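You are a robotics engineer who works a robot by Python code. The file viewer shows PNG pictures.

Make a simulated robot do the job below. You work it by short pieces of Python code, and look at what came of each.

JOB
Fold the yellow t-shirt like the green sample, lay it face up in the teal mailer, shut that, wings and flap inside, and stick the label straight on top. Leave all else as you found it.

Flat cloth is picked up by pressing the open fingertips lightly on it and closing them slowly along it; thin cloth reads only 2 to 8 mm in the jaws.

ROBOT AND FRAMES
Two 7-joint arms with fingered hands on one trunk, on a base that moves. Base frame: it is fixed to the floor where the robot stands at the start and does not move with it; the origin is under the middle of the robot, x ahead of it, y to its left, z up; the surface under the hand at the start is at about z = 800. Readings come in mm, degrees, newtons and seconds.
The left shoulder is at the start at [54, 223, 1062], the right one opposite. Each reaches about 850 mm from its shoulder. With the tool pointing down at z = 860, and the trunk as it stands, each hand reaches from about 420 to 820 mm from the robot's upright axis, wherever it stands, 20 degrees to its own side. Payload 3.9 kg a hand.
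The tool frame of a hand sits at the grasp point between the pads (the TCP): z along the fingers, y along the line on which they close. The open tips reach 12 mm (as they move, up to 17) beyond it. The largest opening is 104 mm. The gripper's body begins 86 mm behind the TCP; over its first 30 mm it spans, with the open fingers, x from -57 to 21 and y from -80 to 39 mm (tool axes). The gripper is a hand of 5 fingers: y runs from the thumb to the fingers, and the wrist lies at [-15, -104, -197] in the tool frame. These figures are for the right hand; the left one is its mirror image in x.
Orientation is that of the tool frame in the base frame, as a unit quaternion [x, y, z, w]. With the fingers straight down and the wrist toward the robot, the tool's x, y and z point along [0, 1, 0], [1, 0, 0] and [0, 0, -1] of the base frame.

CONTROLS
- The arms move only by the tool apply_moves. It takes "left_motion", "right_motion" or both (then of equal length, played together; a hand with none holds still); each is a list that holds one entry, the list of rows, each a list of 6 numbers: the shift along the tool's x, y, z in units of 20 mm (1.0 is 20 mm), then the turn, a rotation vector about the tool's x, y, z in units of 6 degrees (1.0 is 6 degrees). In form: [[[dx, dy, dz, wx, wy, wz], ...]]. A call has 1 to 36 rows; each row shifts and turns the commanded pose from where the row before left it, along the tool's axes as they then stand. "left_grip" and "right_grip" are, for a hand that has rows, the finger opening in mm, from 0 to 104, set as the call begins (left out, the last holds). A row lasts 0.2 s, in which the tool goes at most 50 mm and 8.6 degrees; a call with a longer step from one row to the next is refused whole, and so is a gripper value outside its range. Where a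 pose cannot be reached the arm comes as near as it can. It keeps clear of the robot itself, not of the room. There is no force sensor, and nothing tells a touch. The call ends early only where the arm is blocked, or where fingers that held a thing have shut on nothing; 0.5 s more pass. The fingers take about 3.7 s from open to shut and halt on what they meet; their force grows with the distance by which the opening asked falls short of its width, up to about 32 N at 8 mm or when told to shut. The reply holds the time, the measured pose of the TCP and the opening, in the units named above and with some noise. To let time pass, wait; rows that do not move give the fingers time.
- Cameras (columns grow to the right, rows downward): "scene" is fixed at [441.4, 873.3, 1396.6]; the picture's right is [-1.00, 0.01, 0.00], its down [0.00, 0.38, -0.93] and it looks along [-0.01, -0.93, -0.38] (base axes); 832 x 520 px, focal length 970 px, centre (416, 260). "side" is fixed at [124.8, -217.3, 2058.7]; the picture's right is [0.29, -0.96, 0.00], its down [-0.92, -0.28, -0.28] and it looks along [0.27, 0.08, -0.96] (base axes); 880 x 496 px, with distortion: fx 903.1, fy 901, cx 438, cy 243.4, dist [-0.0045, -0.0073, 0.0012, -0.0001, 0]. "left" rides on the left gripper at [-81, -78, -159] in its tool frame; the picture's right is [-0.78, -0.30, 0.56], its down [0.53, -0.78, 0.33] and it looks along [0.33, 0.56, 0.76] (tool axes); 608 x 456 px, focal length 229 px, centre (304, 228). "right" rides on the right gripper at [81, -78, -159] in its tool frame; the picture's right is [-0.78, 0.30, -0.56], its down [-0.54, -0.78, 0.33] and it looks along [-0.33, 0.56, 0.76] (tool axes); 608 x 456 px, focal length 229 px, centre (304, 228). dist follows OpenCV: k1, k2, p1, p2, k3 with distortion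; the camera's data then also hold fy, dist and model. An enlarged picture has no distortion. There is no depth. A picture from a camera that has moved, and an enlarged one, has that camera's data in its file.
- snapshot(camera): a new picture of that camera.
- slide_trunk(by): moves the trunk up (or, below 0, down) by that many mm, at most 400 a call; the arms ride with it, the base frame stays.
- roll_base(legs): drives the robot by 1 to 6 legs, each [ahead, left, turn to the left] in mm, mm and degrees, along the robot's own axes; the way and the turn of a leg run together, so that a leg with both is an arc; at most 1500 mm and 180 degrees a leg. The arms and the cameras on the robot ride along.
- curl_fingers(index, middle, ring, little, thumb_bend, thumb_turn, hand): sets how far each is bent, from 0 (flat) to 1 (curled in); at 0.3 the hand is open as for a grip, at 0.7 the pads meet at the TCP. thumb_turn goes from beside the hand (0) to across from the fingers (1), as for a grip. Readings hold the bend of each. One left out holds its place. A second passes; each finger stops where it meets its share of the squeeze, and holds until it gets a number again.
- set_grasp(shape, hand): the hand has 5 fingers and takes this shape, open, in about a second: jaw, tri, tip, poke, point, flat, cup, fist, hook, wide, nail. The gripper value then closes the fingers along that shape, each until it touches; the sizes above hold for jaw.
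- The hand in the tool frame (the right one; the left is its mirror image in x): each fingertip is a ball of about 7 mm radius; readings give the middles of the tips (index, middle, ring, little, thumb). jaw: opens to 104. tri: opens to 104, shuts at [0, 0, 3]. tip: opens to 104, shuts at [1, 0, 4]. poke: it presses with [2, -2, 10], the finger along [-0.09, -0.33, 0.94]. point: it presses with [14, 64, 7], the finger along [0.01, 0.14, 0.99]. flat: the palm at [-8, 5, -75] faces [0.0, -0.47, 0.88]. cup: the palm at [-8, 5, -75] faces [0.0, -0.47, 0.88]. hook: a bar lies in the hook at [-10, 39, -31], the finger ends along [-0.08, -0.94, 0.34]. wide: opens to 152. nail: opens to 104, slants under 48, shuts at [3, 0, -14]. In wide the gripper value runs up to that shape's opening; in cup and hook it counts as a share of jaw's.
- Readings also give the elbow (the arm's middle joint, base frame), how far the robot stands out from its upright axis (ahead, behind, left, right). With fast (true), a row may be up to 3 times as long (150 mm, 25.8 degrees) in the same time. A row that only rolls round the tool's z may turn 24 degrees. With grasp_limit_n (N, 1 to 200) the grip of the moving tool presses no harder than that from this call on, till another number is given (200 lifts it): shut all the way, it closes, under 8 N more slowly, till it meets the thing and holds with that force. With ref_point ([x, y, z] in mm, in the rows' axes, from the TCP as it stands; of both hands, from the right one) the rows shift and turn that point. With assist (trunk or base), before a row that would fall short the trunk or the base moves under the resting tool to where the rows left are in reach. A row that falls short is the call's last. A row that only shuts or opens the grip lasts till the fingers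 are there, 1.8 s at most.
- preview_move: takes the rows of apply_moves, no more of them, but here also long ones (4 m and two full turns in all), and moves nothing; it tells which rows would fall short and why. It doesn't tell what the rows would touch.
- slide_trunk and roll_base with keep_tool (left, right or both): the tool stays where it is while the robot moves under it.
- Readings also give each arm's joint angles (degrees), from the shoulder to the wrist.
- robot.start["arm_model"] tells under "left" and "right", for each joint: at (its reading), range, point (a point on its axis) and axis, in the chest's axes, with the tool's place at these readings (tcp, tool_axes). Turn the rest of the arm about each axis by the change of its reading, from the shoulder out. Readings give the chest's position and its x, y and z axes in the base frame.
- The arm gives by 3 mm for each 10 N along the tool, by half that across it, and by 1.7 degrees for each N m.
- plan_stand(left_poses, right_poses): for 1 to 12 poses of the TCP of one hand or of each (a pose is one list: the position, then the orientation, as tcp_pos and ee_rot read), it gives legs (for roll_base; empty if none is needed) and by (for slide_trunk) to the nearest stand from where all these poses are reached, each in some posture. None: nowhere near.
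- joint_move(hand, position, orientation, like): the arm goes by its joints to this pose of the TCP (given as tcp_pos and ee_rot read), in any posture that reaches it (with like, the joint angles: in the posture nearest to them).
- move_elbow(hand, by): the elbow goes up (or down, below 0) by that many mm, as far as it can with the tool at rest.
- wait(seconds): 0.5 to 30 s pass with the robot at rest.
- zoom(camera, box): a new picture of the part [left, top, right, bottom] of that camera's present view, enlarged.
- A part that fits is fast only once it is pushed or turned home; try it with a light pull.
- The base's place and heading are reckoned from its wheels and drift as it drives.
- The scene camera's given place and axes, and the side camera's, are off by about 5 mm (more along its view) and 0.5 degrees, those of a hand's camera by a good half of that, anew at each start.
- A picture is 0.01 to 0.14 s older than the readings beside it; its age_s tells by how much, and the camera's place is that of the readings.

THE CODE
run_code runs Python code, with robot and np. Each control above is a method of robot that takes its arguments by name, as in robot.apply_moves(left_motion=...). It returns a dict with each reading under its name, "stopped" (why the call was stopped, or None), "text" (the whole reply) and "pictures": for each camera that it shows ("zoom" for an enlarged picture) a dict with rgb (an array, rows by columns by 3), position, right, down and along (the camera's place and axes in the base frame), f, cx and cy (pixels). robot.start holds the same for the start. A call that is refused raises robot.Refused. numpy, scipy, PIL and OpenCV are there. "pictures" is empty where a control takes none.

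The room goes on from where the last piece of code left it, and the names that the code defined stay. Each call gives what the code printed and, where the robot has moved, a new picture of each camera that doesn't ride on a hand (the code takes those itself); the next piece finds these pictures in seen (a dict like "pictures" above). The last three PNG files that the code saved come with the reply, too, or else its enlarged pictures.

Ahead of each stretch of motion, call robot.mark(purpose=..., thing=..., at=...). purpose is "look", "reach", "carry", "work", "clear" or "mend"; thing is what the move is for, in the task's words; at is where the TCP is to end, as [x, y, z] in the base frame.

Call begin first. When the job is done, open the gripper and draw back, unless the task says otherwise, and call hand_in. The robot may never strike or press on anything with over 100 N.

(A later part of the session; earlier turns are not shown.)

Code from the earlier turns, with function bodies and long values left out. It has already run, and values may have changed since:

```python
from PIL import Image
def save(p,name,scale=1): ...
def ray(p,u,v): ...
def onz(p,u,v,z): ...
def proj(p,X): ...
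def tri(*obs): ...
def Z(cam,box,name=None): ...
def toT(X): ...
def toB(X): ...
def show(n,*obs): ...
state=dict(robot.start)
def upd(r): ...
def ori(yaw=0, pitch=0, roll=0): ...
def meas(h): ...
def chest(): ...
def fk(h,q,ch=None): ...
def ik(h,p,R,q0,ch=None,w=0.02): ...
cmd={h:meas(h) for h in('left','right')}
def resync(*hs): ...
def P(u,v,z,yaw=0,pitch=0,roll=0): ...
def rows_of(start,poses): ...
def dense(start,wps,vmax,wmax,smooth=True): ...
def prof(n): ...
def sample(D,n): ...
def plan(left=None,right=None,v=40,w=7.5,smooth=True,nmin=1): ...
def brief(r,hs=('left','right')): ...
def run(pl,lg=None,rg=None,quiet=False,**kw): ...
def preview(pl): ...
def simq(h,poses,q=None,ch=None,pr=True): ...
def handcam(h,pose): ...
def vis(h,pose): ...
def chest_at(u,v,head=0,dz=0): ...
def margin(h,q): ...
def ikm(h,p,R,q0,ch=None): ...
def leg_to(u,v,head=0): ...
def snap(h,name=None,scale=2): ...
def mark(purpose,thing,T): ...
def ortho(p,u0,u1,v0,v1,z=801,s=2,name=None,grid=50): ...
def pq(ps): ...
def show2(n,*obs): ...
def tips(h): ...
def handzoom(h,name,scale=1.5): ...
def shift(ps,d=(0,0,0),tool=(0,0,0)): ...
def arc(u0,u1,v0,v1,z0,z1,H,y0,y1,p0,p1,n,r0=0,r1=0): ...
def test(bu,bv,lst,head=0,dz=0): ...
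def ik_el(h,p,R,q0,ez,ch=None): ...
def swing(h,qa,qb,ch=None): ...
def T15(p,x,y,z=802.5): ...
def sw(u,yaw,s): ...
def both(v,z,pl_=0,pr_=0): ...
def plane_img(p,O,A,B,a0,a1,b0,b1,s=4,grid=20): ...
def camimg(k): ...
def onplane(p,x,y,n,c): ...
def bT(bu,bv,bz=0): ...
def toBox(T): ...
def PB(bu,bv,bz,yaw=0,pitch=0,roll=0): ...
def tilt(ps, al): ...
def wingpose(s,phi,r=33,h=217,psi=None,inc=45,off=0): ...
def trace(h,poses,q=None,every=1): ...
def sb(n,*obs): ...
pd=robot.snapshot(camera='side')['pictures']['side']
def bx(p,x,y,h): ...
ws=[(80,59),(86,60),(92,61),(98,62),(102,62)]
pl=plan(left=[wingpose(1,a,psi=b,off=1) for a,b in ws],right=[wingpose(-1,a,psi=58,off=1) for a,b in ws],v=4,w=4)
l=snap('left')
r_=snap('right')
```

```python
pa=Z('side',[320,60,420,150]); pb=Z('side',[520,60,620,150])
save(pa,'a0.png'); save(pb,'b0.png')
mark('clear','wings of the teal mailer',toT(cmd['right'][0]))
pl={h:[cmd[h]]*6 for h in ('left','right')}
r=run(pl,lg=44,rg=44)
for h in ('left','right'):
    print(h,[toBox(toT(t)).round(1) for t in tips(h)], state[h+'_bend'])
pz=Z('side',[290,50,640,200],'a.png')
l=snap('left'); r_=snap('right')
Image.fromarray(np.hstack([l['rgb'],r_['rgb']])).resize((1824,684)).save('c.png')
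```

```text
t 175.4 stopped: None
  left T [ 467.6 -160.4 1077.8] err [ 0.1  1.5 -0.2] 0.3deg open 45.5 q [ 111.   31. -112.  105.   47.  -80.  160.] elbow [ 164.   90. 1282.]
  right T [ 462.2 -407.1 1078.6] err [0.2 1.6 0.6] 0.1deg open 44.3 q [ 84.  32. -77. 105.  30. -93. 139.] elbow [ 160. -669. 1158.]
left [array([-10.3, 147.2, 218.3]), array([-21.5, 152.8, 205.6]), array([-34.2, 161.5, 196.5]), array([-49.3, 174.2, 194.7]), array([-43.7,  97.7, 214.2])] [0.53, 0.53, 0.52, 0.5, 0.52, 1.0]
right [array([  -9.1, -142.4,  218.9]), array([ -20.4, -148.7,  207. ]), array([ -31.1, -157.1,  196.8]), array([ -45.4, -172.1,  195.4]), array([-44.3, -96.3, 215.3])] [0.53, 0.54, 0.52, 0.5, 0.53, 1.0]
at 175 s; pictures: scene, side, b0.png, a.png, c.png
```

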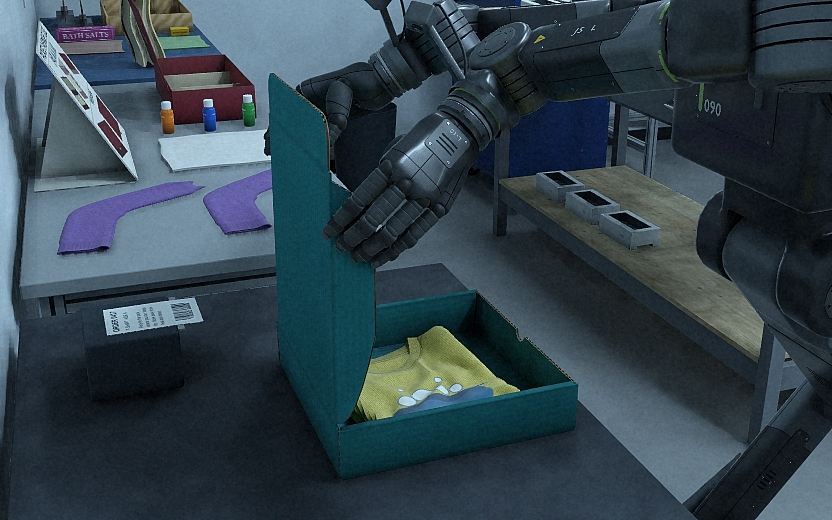

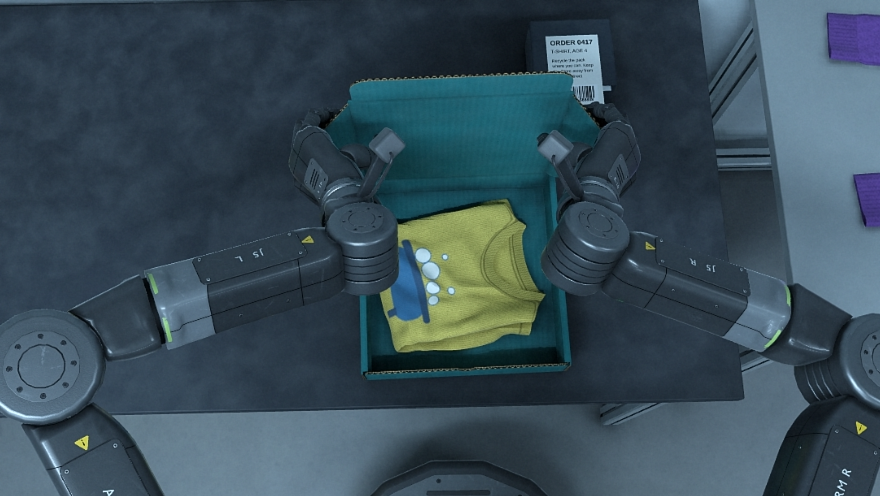

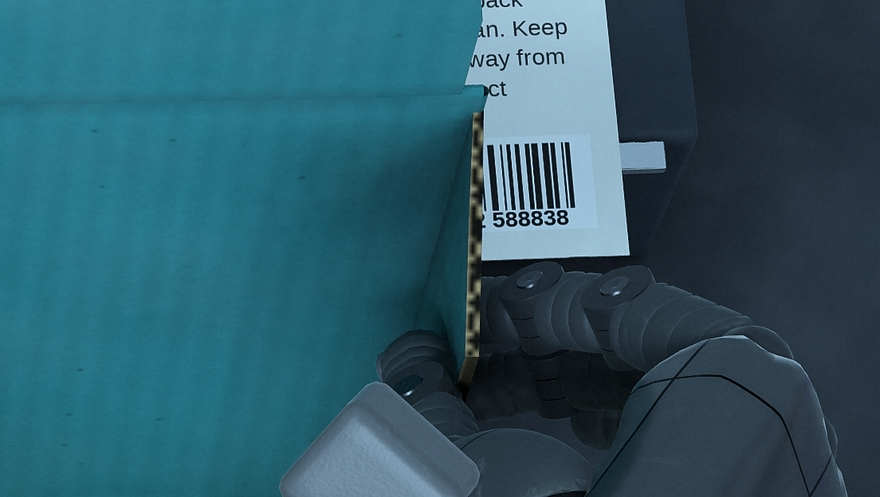

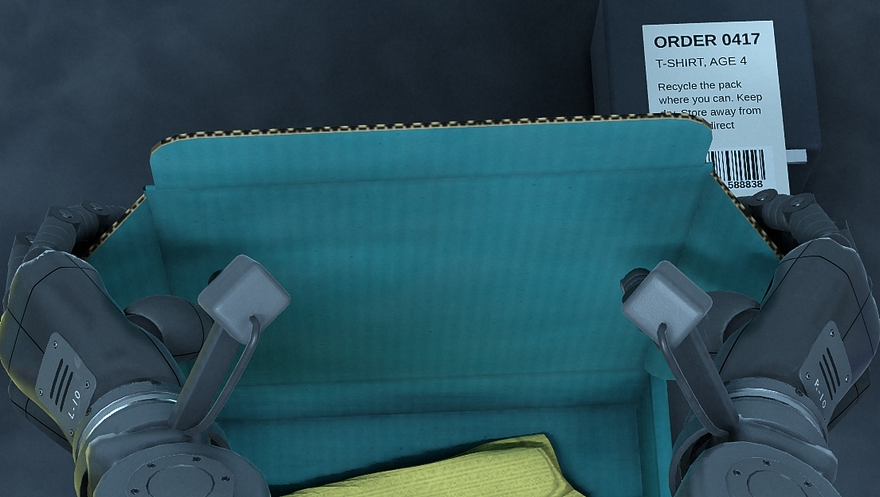

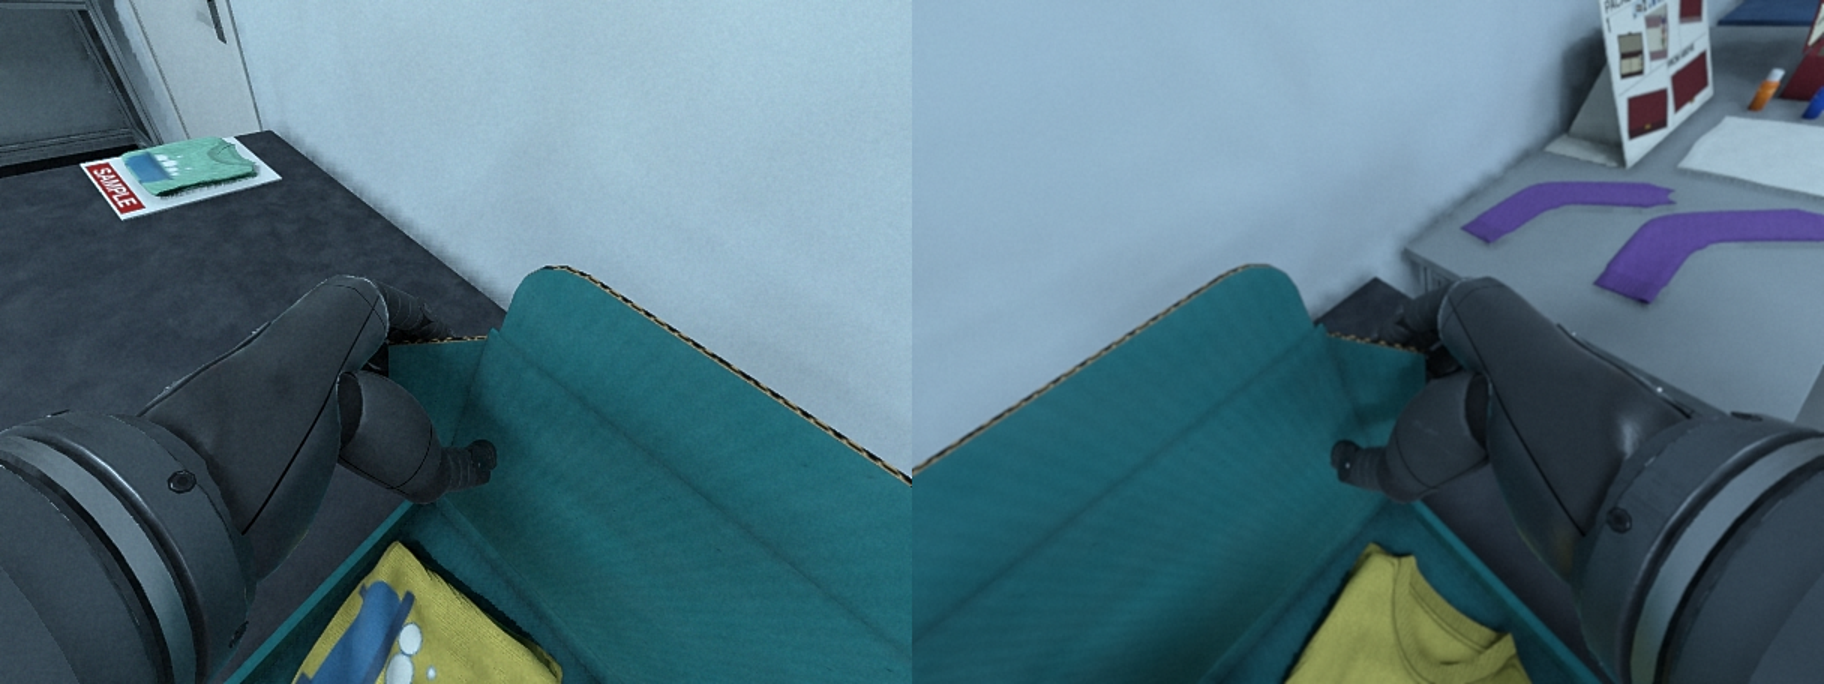

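```python
p1=robot.snapshot(camera='side')['pictures']['side']
a=ortho(pd,190,540,-460,-110,861,s=2.4,grid=50); b=ortho(p1,190,540,-460,-110,861,s=2.4,grid=50)
Image.fromarray(np.hstack([a,b])).save('a.png')
a=ortho(pd,440,560,-490,-80,1184,s=3.5,grid=20); b=ortho(p1,440,560,-490,-80,1184,s=3.5,grid=20)
Image.fromarray(np.vstack([a,b])).save('b.png')
pzz=Z('side',[290,50,640,200])
for a,b in (((144,197),(85,258)),((713,174),(783,258))):
    A=bx(pzz,*a,262); B=bx(pzz,*b,243); d=B-A
    print(A.round(1),B.round(1),np.hypot(d[0],d[1]).round(1),np.degrees(np.arctan2(-d[0],abs(d[1]))).round(1))
hl=handzoom('left','x.png'); hr=handzoom('right','y.png')
Image.fromarray(np.hstack([hl['rgb'],hr['rgb']])).resize((int(hl['rgb'].shape[1]*3),int(hl['rgb'].shape[0]*1.5))).save('c.png')
```

```text
[ -8.  134.9 262. ] [-29.6 162.9 243. ] 35.3 37.6
[   4.4 -121.7  262. ] [ -28.2 -155.   243. ] 46.7 44.3
at 175 s; pictures: x.png, y.png, c.png
```

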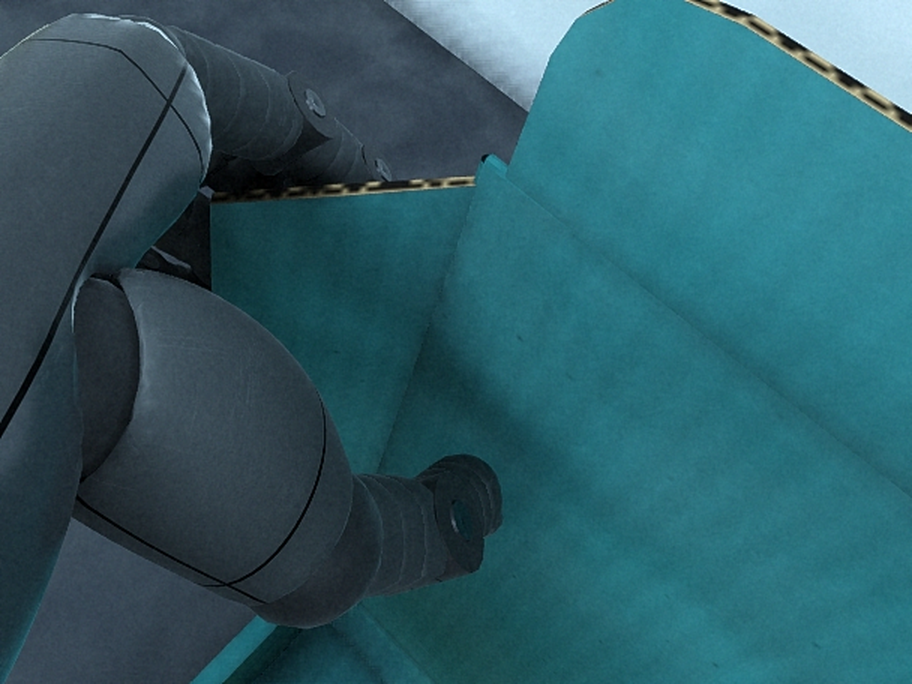

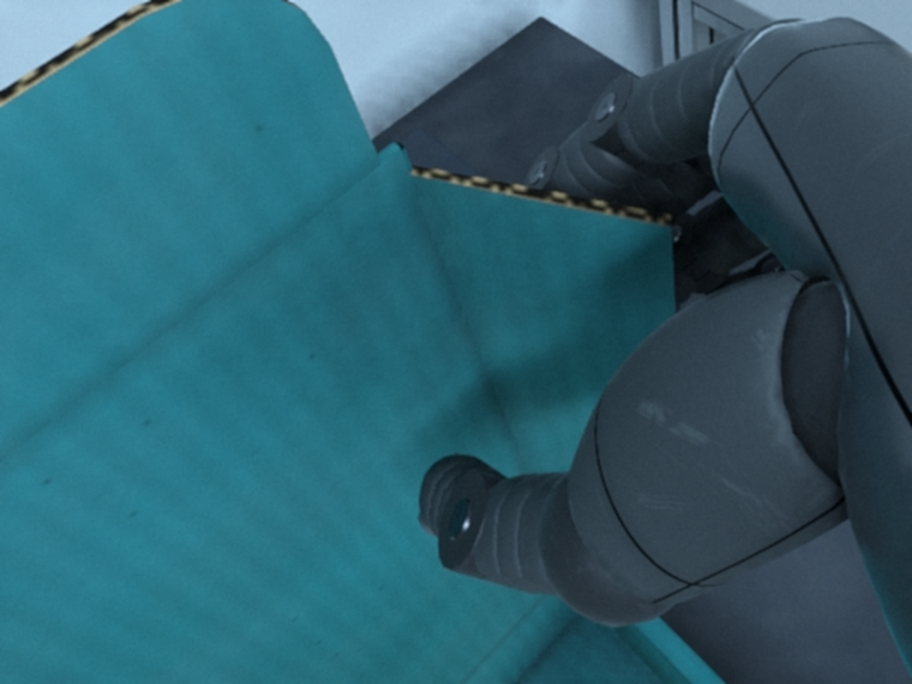

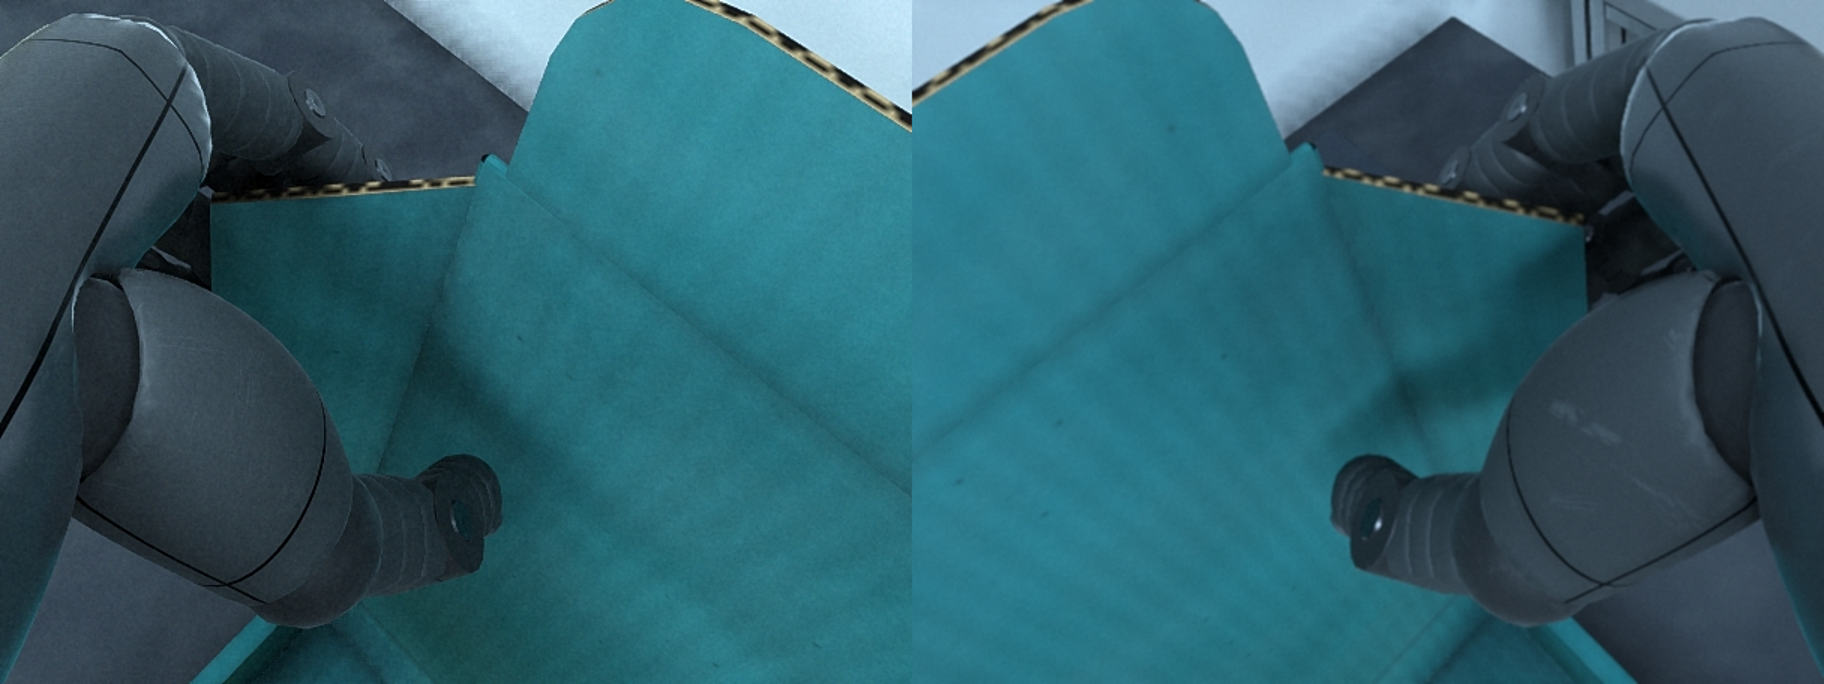

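```python
a=ortho(pd,190,540,-460,-110,861,s=2.4,grid=50); b=ortho(p1,190,540,-460,-110,861,s=2.4,grid=50)
Image.fromarray(np.hstack([a,b])).save('a.png')
a=ortho(pd,440,560,-490,-80,1184,s=3.5,grid=20); b=ortho(p1,440,560,-490,-80,1184,s=3.5,grid=20)
Image.fromarray(np.vstack([a,b])).save('b.png')
```

```text
at 175 s; pictures: a.png, b.png
```

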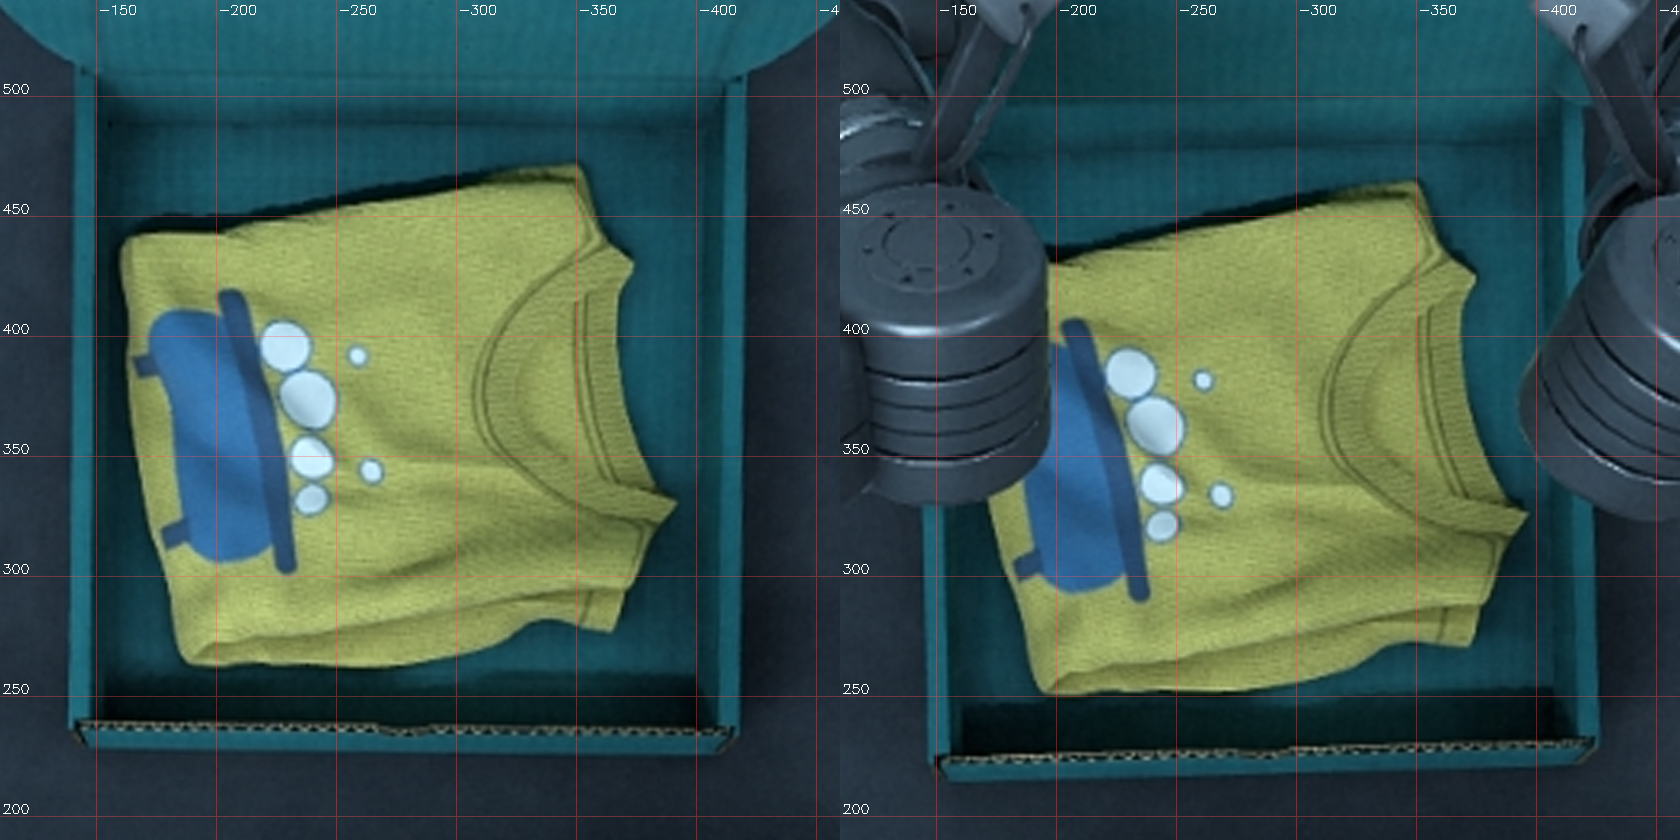

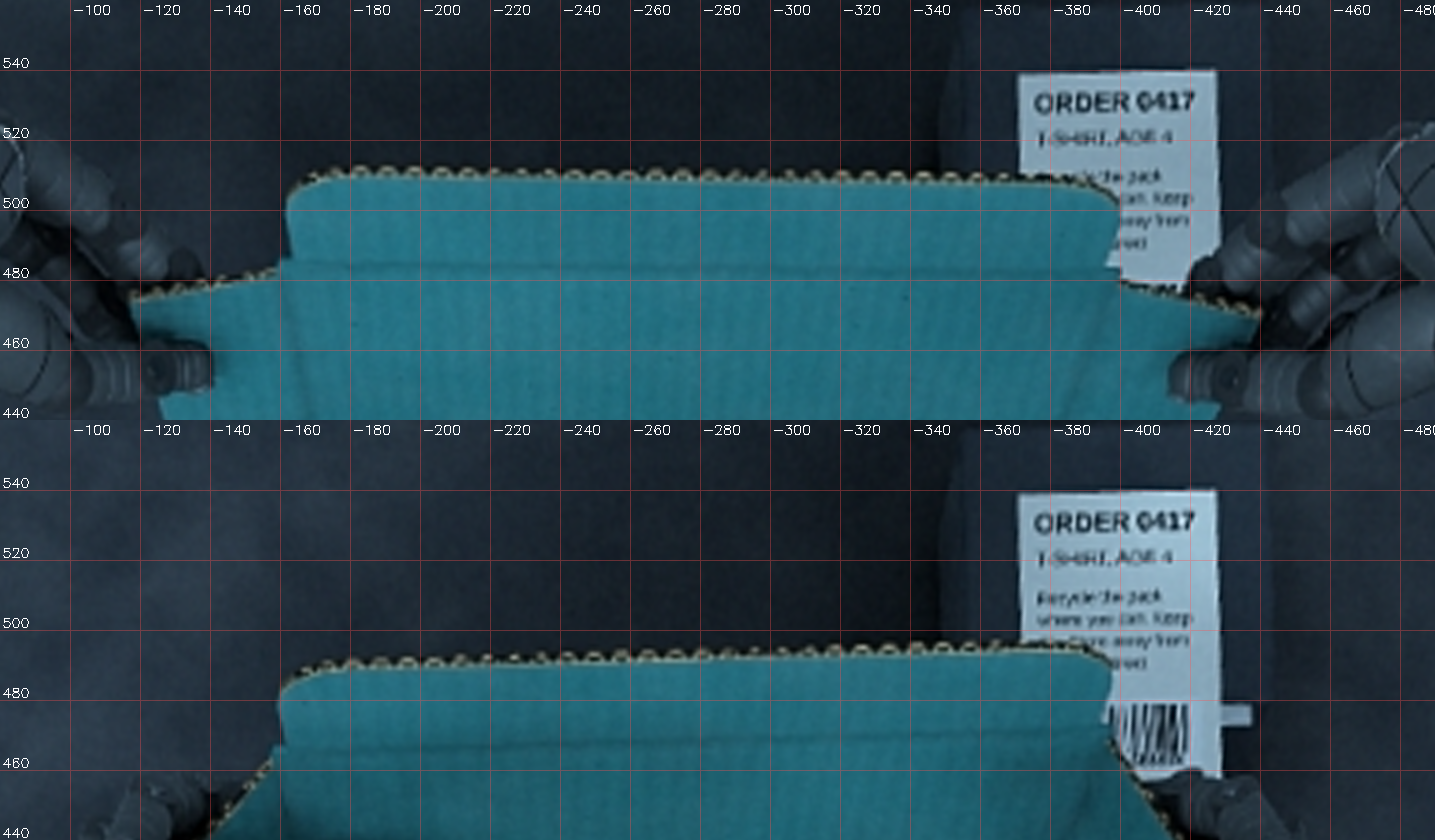

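```python
BX=dict(o=np.array([485.9,-283.3,861.]),a=0.85)
print(state['right_fingertips'],state['left_fingertips'])
CV=127.5
def lidpt(al,h,r,v):
    a=np.radians(al); return np.array([2.5-h*np.sin(a)-r*np.cos(a),v,h*np.cos(a)-r*np.sin(a)])
def tipoff(s,op): return np.array([-s*6.,7+op/2,3.5])
def idxpose(s,X,yaw,pitch,inc,op):
    p,R=PB(*X,s*yaw,pitch,-s*inc); return p-R@tipoff(s,op),R
def wingpt(s,al,phi,rc,h,d=7,ex=0):
    f=np.radians(phi); return lidpt(al,h,rc*np.sin(f)-d*np.cos(f),s*(CV+rc*np.cos(f)+d*np.sin(f)-ex))
def flappose(th,pitch,r=41,v=-62,al=0,roll=0,hc=268):
    t=np.radians(th); return PB(*lidpt(al,hc+r*np.cos(t),r*np.sin(t),v),0,pitch,roll)
def handpts(h,ps,op):
    m=1 if h=='right' else -1; y=7+op/2; out=[]
    for nm,x,z in (('i',6,3.5),('m',-11,4),('r',-28,0),('l',-43,-15)):
        a=np.array([m*x,y,z]); b=np.array([m*x*1.1,max(42,y+4),z-32]); c=np.array([m*(x*1.15+4),22,-78])
        out+=[(nm,a+(b-a)*t,7+2*t) for t in np.linspace(0,1,5)]+[(nm+'2',b+(c-b)*t,10) for t in np.linspace(.2,1,5)]
    a=np.array([0,-y-1,2.5]); b=np.array([0,-max(30,y*.5+19),-45]); c=np.array([0,-42,-100])
    out+=[('t',a+(b-a)*t,7+4*t) for t in np.linspace(0,1,6)]+[('t2',b+(c-b)*t,11+7*t) for t in np.linspace(.2,1,5)]
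    out+=[('cam',np.array([m*81,-78,-159.]),25),('wr',np.array([-m*15,-104,-197.]),55),('palm',np.array([-m*15,-10,-110.]),35)]
    return [(n,toBox(toT(ps[0]+ps[1]@p)),r) for n,p,r in out]
def panels(al,th,pl_,pr_):
    pts={}
    pts['lid']=[lidpt(al,h,0,v) for h in np.arange(0,269,4) for v in np.arange(-128,129,4)]
    t=np.radians(th); pts['flap']=[lidpt(al,268+r*np.cos(t),r*np.sin(t),v) for r in np.arange(0,55,3) for v in np.arange(-119,120,3.5) if r<36 or abs(v)<101 or np.hypot(r-36,abs(v)-101)<=18.5]
    for nm,s,ph in (('wl',1,pl_),('wr',-1,pr_)):
        f=np.radians(ph); pts[nm]=[lidpt(al,h,r*np.sin(f),s*(CV+r*np.cos(f))) for r in np.arange(0,50.1,2.5) for h in np.arange(262-.36*r,58,-3)]
    pts['wall']=[np.array([u,s*v,z]) for u in np.arange(-272,1,3) for s in (1,-1) for v,z in ((129,-1.5),(132.5,-1.5),(136,-1.5),(136,-12),(136,-25),(136,-40))]+[np.array([-270.5,v,z]) for v in np.arange(-136,137,3) for z in (-1.5,-12,-25,-40)]
    from scipy.spatial import cKDTree
    return {k:cKDTree(np.array(v)) for k,v in pts.items()}
def clear(h,ps,op,pn):
    hp=handpts(h,ps,op); X=np.array([p for n,p,r in hp]); rr=np.array([r for n,p,r in hp]); o=[]
    for k,tr in pn.items():
        d=tr.query(X)[0]-rr-1.5; i=d.argmin()
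        if d[i]<30: o.append('%s:%s %.0f'%(k,hp[i][0],d[i]))
    return ', '.join(o)
pn=panels(1.3,0,38,44)
for h in ('left','right'): print(h,clear(h,cmd[h],44,pn), toBox(toT(cmd[h][0])).round())
print('flap')
fp=[flappose(a,b) for a,b in ((0,25),(20,40),(45,55),(70,68),(90,78),(112,88))]
q=trace('right',[cmd['right'],PB(-15,-135,265,-35,8,35),PB(0,-150,305,-8,20,12),flappose(0,25,v=-100)]+fp)
```

```text
[[6.2, 28.9, 4.4], [-11.4, 28.2, 3.7], [-28.1, 29.7, 1.3], [-43.3, 34.8, -11.9], [-0.1, -28.8, 3.1]] [[-6.7, 29.3, 4.5], [11.1, 29.0, 4.6], [28.4, 30.9, 0.3], [43.3, 35.1, -12.1], [0.9, -30.1, 2.9]]
left lid:i 8, wl:m2 -6 [-17. 122. 217.]
right lid:i 11, wr:r -5 [ -26. -125.  217.]
flap
  r 0 [ -26. -125.  217.] [ 84.  33. -77. 105.  30. -93. 139.] e0 wrist [-208. -109.  346.] elb [-331. -382.  297.]
  r 1 [ -15. -135.  265.] [ 90.  39. -76. 102.  43. -76. 106.] e0 wrist [-189. -166.  402.] elb [-351. -413.  331.]
  r 2 [  -0. -150.  305.] [ 99.  39. -79.  95.  51. -68.  68.] e0 wrist [-169. -182.  448.] elb [-352. -411.  368.]
  r 3 [   3. -100.  309.] [101.  31. -83.  94.  44. -72.  67.] e0 wrist [-175. -115.  444.] elb [-327. -370.  383.]
  r 4 [  2. -62. 309.] [102.  25. -84.  92.  43. -74.  69.] e0 wrist [-175.  -77.  444.] elb [-314. -341.  387.]
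  r 5 [-12. -62. 307.] [ 97.  29. -86. 104.  21. -76.  81.] e0 wrist [-218.  -77.  391.] elb [-320. -361.  362.]
  r 6 [-26. -62. 297.] [ 91.  31. -91. 112.  -3. -80.  91.] e0 wrist [-248.  -77.  325.] elb [-323. -371.  330.]
  r 7 [-36. -62. 282.] [ 86.  30. -97. 113. -25. -83.  99.] e0 wrist [-258.  -77.  259.] elb [-324. -370.  300.]
  r 8 [-39. -62. 268.] [  82.   29. -102.  108.  -40.  -86.  106.] e0 wrist [-253.  -77.  207.] elb [-324. -363.  278.]
  r 9 [-36. -62. 253.] [  79.   26. -106.  100.  -53.  -90.  113.] e0 wrist [-236.  -77.  155.] elb [-321. -349.  258.]
at 175 s; pictures: none, as the robot has not moved
```

```python
def sq(s,al,phi,rc,yaw,pitch,op,h=236,inc=45,ex=0,d=7): return idxpose(s,wingpt(s,al,phi,rc,h,d,ex),yaw,pitch,inc,op)
seq=[(1,40,40,5,0,25),(12,42,38,5,0,7),(20,70,34,5,0,7),(26,93,30,5,0,7),(45,93,30,5,-3,7),(62,93,30,5,-8,7),(70,93,28,20,-12,7),(72,93,28,42,-12,7),(81,93,28,42,-8,7)]
for h,s in (('left',1),('right',-1)):
    ps_=[sq(s,al,ph,rc,yw,pt,70,d=d) for al,ph,rc,yw,pt,d in seq]
    trace(h,ps_,q=[100,47,-98,76,100,-45,50] if h=='left' else [81,44,-69,78,93,-47,42])
    for (al,ph,rc,yw,pt,d),p in zip(seq,ps_): print('   ',al,clear(h,p,70,panels(al,62,ph,ph)))
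```

```text
l 0 [-51. 177. 234.] [101.  60. -97. 100.  90. -35.  64.] e0 wrist [-168.  318.  363.] elb [-408.  502.  358.]
  l 1 [-109.  163.  225.] [101.  66. -97. 114.  78. -36.  79.] e0 wrist [-226.  304.  354.] elb [-437.  521.  352.]
  l 2 [-148.  149.  210.] [ 99.  69. -97. 123.  67. -37.  90.] e0 wrist [-266.  289.  339.] elb [-451.  529.  345.]
  l 3 [-171.  136.  197.] [ 96.  70. -96. 128.  59. -38.  97.] e0 wrist [-288.  276.  326.] elb [-453.  530.  339.]
  l 4 [-228.  136.  146.] [ 88.  75. -99. 138.  45. -38. 107.] e0 wrist [-339.  277.  280.] elb [-480.  542.  321.]
  l 5 [-262.  136.   88.] [  79.   75. -102.  139.   34.  -35.  113.] e0 wrist [-361.  278.  230.] elb [-487.  543.  305.]
  l 6 [-270.  125.   61.] [ 67.  69. -97. 142.  17. -52. 137.] e6 wrist [-386.  242.  206.] elb [-462.  528.  271.]
  l 7 [-266.  110.   53.] [ 58.  51. -93. 142.   7. -86. 158.] e18 wrist [-408.  166.  191.] elb [-402.  469.  207.]
  l 8 [-271.  110.   13.] [ 53.  50. -99. 141.  -6. -89. 159.] e0 wrist [-435.  164.  155.] elb [-412.  465.  186.]
    1 wl:i 17
    12 lid:i 30, wl:i -1
    20 lid:i 26, wl:i -1
    26 lid:i 20, flap:i 30, wl:i -1
    45 lid:i 17, wl:i -1
    62 lid:i 16, flap:t 28, wl:i -1
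    70 lid:i 15, flap:t 16, wl:i -1
    72 lid:i 16, flap:t 6, wl:i -1, wall:r 21
    81 lid:i 14, flap:t 8, wl:i -1, wall:m -4
  r 0 [ -51. -177.  234.] [ 81.  55. -69.  95.  87. -47.  56.] e0 wrist [-168. -318.  363.] elb [-418. -476.  301.]
  r 1 [-109. -163.  225.] [ 78.  62. -69. 110.  80. -45.  68.] e0 wrist [-226. -304.  354.] elb [-453. -498.  300.]
  r 2 [-148. -149.  210.] [ 76.  66. -70. 119.  73. -44.  77.] e0 wrist [-265. -289.  339.] elb [-472. -507.  297.]
  r 3 [-171. -136.  197.] [ 74.  67. -70. 125.  66. -44.  83.] e0 wrist [-288. -276.  326.] elb [-478. -510.  293.]
  r 4 [-228. -136.  146.] [ 65.  73. -73. 134.  56. -40.  91.] e0 wrist [-338. -277.  280.] elb [-516. -523.  287.]
  r 5 [-262. -136.   88.] [ 57.  75. -77. 135.  48. -36.  95.] e0 wrist [-361. -278.  230.] elb [-530. -525.  276.]
  r 6 [-270. -125.   61.] [ 47.  69. -73. 141.  25. -51. 123.] e0 wrist [-392. -240.  209.] elb [-519. -514.  242.]
  r 7 [-266. -110.   53.] [ 29.  49. -59. 142.   7. -83. 134.] e12 wrist [-412. -170.  195.] elb [-505. -452.  134.]
  r 8 [-271. -110.   13.] [ 23.  49. -65. 140.  -7. -80. 135.] e0 wrist [-435. -164.  155.] elb [-528. -451.  123.]
    1 wr:i 17
    12 lid:i 30, wr:i -1
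    20 lid:i 26, wr:i -1
    26 lid:i 20, flap:i 30, wr:i -1
    45 lid:i 17, wr:i -1
    62 lid:i 16, flap:t 28, wr:i -1
    70 lid:i 15, flap:t 16, wr:i -1
    72 lid:i 16, flap:t 6, wr:i -1, wall:r 21
    81 lid:i 14, flap:t 8, wr:i -1, wall:m -4
at 175 s; pictures: none, as the robot has not moved
```

```python
seq=[(1,40,40,5,0,25,35),(12,42,38,5,0,7,35),(20,70,34,5,-3,7,33),(26,93,30,5,-5,7,30),(45,93,30,5,-8,7,26),(62,93,30,5,-12,7,22),(70,93,28,20,-14,7,20),(72,93,28,40,-14,7,18),(81,93,28,40,-10,7,18)]
for h,s in (('left',1),('right',-1)):
    ps_=[sq(s,al,ph,rc,yw,pt,66,d=d,inc=ic) for al,ph,rc,yw,pt,d,ic in seq]
    trace(h,ps_,q=[100,47,-98,76,100,-45,50] if h=='left' else [81,44,-69,78,93,-47,42])
    for (al,ph,rc,yw,pt,d,ic),p in zip(seq,ps_):
        hp=handpts(h,p,66); print('   ',al,clear(h,p,66,panels(al,62,ph,ph)),'| thumb',hp[40][1].round(),'cam',hp[-3][1].round())
```

```text
l 0 [-49. 178. 235.] [105.  56. -98.  99.  85. -44.  66.] e0 wrist [-164.  293.  388.] elb [-394.  490.  374.]
  l 1 [-107.  164.  226.] [106.  62. -98. 113.  76. -46.  79.] e0 wrist [-222.  280.  379.] elb [-420.  509.  369.]
  l 2 [-146.  149.  213.] [107.  63. -99. 121.  73. -51.  85.] e0 wrist [-253.  260.  376.] elb [-423.  511.  371.]
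  l 3 [-169.  136.  202.] [107.  61. -99. 124.  72. -55.  90.] e0 wrist [-268.  240.  374.] elb [-415.  505.  375.]
  l 4 [-226.  136.  152.] [ 104.   63. -103.  134.   64.  -59.   98.] e0 wrist [-314.  229.  335.] elb [-422.  511.  361.]
  l 5 [-259.  136.   93.] [  98.   61. -107.  137.   56.  -61.  102.] e0 wrist [-332.  218.  288.] elb [-411.  506.  343.]
  l 6 [-267.  126.   65.] [  92.   53. -107.  139.   48.  -73.  125.] e0 wrist [-350.  183.  265.] elb [-376.  479.  327.]
  l 7 [-265.  114.   57.] [  89.   42. -105.  137.   50.  -89.  149.] e0 wrist [-357.  134.  260.] elb [-334.  431.  315.]
  l 8 [-269.  113.   17.] [  84.   39. -110.  136.   39.  -92.  153.] e0 wrist [-372.  125.  216.] elb [-325.  415.  289.]
    1 wl:i 17 | thumb [-89. 173. 233.] cam [-128.  196.  412.]
    12 lid:i 30, wl:i -1 | thumb [-148.  159.  224.] cam [-187.  182.  403.]
    20 lid:i 25, wl:i -1 | thumb [-187.  144.  213.] cam [-216.  162.  395.]
    26 lid:i 15, flap:i2 23, wl:i -1 | thumb [-209.  132.  204.] cam [-231.  140.  387.]
    45 lid:i 9, flap:i2 21, wl:i -1 | thumb [-266.  132.  155.] cam [-278.  129.  339.]
    62 lid:i 6, flap:i2 24, wl:i -1 | thumb [-300.  132.  100.] cam [-297.  117.  283.]
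    70 lid:i 7, flap:t 15, wl:i -1 | thumb [-305.  112.   73.] cam [-291.   95.  256.]
    72 lid:i 7, flap:t 8, wl:i -1 | thumb [-295.   87.   65.] cam [-272.   71.  247.]
    81 lid:i 6, flap:t 10, wl:i -1, wall:m 1 | thumb [-300.   86.   22.] cam [-287.   62.  204.]
  r 0 [ -49. -178.  235.] [ 86.  52. -71.  94.  81. -55.  58.] e0 wrist [-164. -293.  388.] elb [-403. -465.  316.]
  r 1 [-107. -164.  226.] [ 84.  59. -72. 109.  76. -55.  69.] e0 wrist [-222. -280.  379.] elb [-433. -487.  313.]
  r 2 [-146. -149.  213.] [ 84.  60. -72. 117.  74. -60.  75.] e0 wrist [-252. -260.  376.] elb [-439. -491.  315.]
  r 3 [-169. -136.  202.] [ 85.  59. -74. 121.  72. -64.  79.] e0 wrist [-268. -240.  374.] elb [-433. -487.  316.]
  r 4 [-226. -136.  152.] [ 81.  62. -77. 131.  65. -66.  86.] e0 wrist [-314. -229.  335.] elb [-451. -497.  305.]
  r 5 [-259. -136.   93.] [ 75.  62. -82. 135.  59. -67.  89.] e0 wrist [-332. -218.  289.] elb [-453. -496.  287.]
  r 6 [-267. -126.   65.] [ 71.  55. -84. 137.  48. -79. 110.] e0 wrist [-350. -183.  265.] elb [-428. -476.  264.]
  r 7 [-265. -114.   57.] [ 70.  45. -84. 136.  45. -97. 133.] e0 wrist [-357. -134.  260.] elb [-387. -436.  243.]
  r 8 [-269. -113.   17.] [ 66.  43. -90. 135.  33. -97. 135.] e0 wrist [-372. -125.  216.] elb [-389. -428.  220.]
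    1 wr:i 17 | thumb [ -89. -173.  233.] cam [-128. -196.  412.]
    12 lid:i 30, wr:i -1 | thumb [-148. -159.  224.] cam [-187. -182.  403.]
    20 lid:i 25, wr:i -1 | thumb [-187. -144.  213.] cam [-216. -162.  395.]
    26 lid:i 15, flap:i2 23, wr:i -1 | thumb [-209. -132.  204.] cam [-231. -140.  387.]
    45 lid:i 9, flap:i2 21, wr:i -1 | thumb [-266. -132.  155.] cam [-278. -129.  339.]
    62 lid:i 6, flap:i2 24, wr:i -1 | thumb [-300. -132.  100.] cam [-297. -117.  283.]
    70 lid:i 7, flap:t 15, wr:i -1 | thumb [-305. -112.   73.] cam [-291.  -95.  256.]
    72 lid:i 7, flap:t 8, wr:i -1 | thumb [-295.  -87.   65.] cam [-272.  -71.  247.]
    81 lid:i 6, flap:t 10, wr:i -1, wall:m 1 | thumb [-300.  -86.   22.] cam [-287.  -62.  204.]
at 175 s; pictures: none, as the robot has not moved
```

```python
Rw=[shift(cmd['right'],(5,-5,30)),PB(-14,-138,278,-42,6,38),PB(-2,-140,308,-12,20,14),flappose(0,25,v=-105,al=0.6),flappose(0,25,v=-62,al=0.6)]
Lw=[shift(cmd['left'],(8,8,3)),sq(1,1,40,34,35,0,56,d=24,inc=42,h=226),sq(1,1,40,38,5,0,66,d=29,inc=35)]
pl=plan(left=Lw,right=Rw,v=25,w=7)
n=len(pl['left']); print(n)
for pn in (panels(1.3,0,38,44),panels(0,0,38,44)):
  for i in range(n):
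    print(i,'L',clear('left',pl['left'][i],min(66,44+5.6*i),pn),'| R',toBox(toT(pl['right'][i][0])).round(),clear('right',pl['right'][i],42,pn))
preview(pl)
```

```text
16
0 L lid:i 13, wl:l -5 | R [ -25. -126.  225.] lid:i 11, wr:r -4
1 L lid:t 13, wl:l 6 | R [ -22. -129.  242.] lid:i 14, wr:r 0
2 L lid:t 19, wl:m2 11 | R [ -19. -133.  257.] lid:i 16, flap:t 25, wr:r 7
3 L lid:t 28, wl:m2 16 | R [ -17. -136.  268.] lid:i 18, flap:t 22, wr:r 14
4 L wl:m2 21 | R [ -15. -138.  276.] lid:i 21, flap:t 22, wr:m 22
5 L wl:i2 22 | R [ -12. -139.  283.] lid:t 23, flap:t 21, wr:t 25
6 L wl:m 21 | R [  -9. -139.  290.] lid:t 23, flap:t 20, wr:t 26
7 L wl:i 20 | R [  -7. -140.  297.] lid:t 25, flap:t 19, wr:t 28
8 L wl:i 20 | R [  -4. -140.  303.] lid:t 26, flap:t 18
9 L wl:i 20 | R [  -3. -140.  306.] lid:t 28, flap:t 18
10 L wl:i 20 | R [  -2. -140.  308.] lid:t 29, flap:t 19
11 L wl:i 19 | R [  -1. -129.  309.] lid:t 28, flap:t 15
12 L wl:i 19 | R [  -1. -110.  309.] lid:t 26, flap:t 13
13 L wl:i 20 | R [ -1. -88. 309.] lid:t 26, flap:t 13
14 L wl:i 20 | R [ -1. -70. 309.] lid:t 26, flap:t 13
15 L wl:i 20 | R [ -1. -62. 309.] lid:t 26, flap:t 13
0 L lid:i 11, wl:m2 -2 | R [ -25. -126.  225.] lid:i 12, wr:r -7
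1 L lid:t 18, wl:m2 4 | R [ -22. -129.  242.] lid:i 14, wr:r -3
2 L lid:t 24, wl:m2 10 | R [ -19. -133.  257.] lid:i 15, flap:i 25, wr:r 4
3 L lid:i 29, wl:m2 15 | R [ -17. -136.  268.] lid:i 16, flap:i 25, wr:r 11
4 L wl:i2 18 | R [ -15. -138.  276.] lid:i 19, flap:i 25, wr:r 19
5 L wl:i2 18 | R [ -12. -139.  283.] lid:i 23, flap:i 25, wr:m 26
6 L wl:i 17 | R [  -9. -139.  290.] lid:t 29, flap:i 25, wr:t 30
7 L wl:i 16 | R [  -7. -140.  297.] lid:t 30, flap:i 25
8 L wl:i 16 | R [  -4. -140.  303.] flap:t 25
9 L wl:i 16 | R [  -3. -140.  306.] flap:i 24
10 L wl:i 15 | R [  -2. -140.  308.] flap:i 23
11 L wl:i 15 | R [  -1. -129.  309.] flap:i 17
12 L wl:i 15 | R [  -1. -110.  309.] flap:i 15
13 L wl:i 15 | R [ -1. -88. 309.] flap:r 15
14 L wl:i 16 | R [ -1. -70. 309.] flap:l 13
15 L wl:i 16 | R [ -1. -62. 309.] flap:l 12
every row is in reach
left fingertips at the last pose, as now bent (base frame): [[479.0, 43.0, 1096.0], [473.0, 56.0, 1087.0], [468.0, 72.0, 1080.0], [464.0, 91.0, 1081.0], [422.0, 24.0, 1094.0]]
right fingertips at the last pose, as now bent (base frame): [[593.0, -160.0, 1179.0], [599.0, -176.0, 1179.0], [604.0, -192.0, 1182.0], [608.0, -207.0, 1196.0], [545.0, -183.0, 1155.0]]
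at 175 s; pictures: scene, side
```

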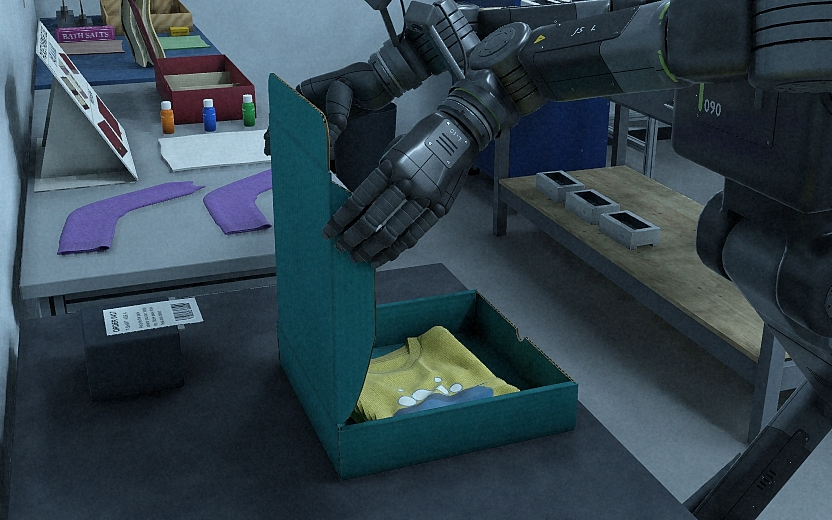

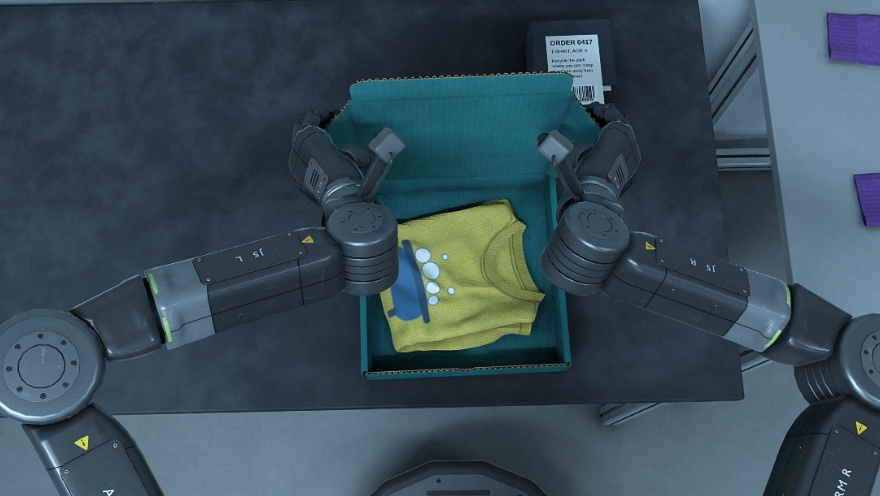

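```python
pl=plan(left=Lw,right=Rw[:3],v=25,w=7)
mark('reach','front flap of the teal mailer',toT(Rw[-1][0]))
r=run(pl,lg=66)
pz=Z('side',[290,30,640,200],'a.png')
l=snap('left'); r_=snap('right')
Image.fromarray(np.hstack([l['rgb'],r_['rgb']])).resize((1824,684)).save('c.png')
```

```text
t 178.3 stopped: None
  left T [ 438.3 -103.6 1096.5] err [-0.7  1.7  0.1] 0.3deg open 64.1 q [ 118.   54. -116.   98.   93.  -36.   65.] elbow [  79.  193. 1277.]
  right T [ 485.9 -421.7 1169.4] err [-0.1  1.7  0.4] 0.3deg open 44.5 q [100.  37. -80.  95.  49. -71.  74.] elbow [ 144. -692. 1236.]
at 178 s; pictures: scene, side, a.png, c.png
```

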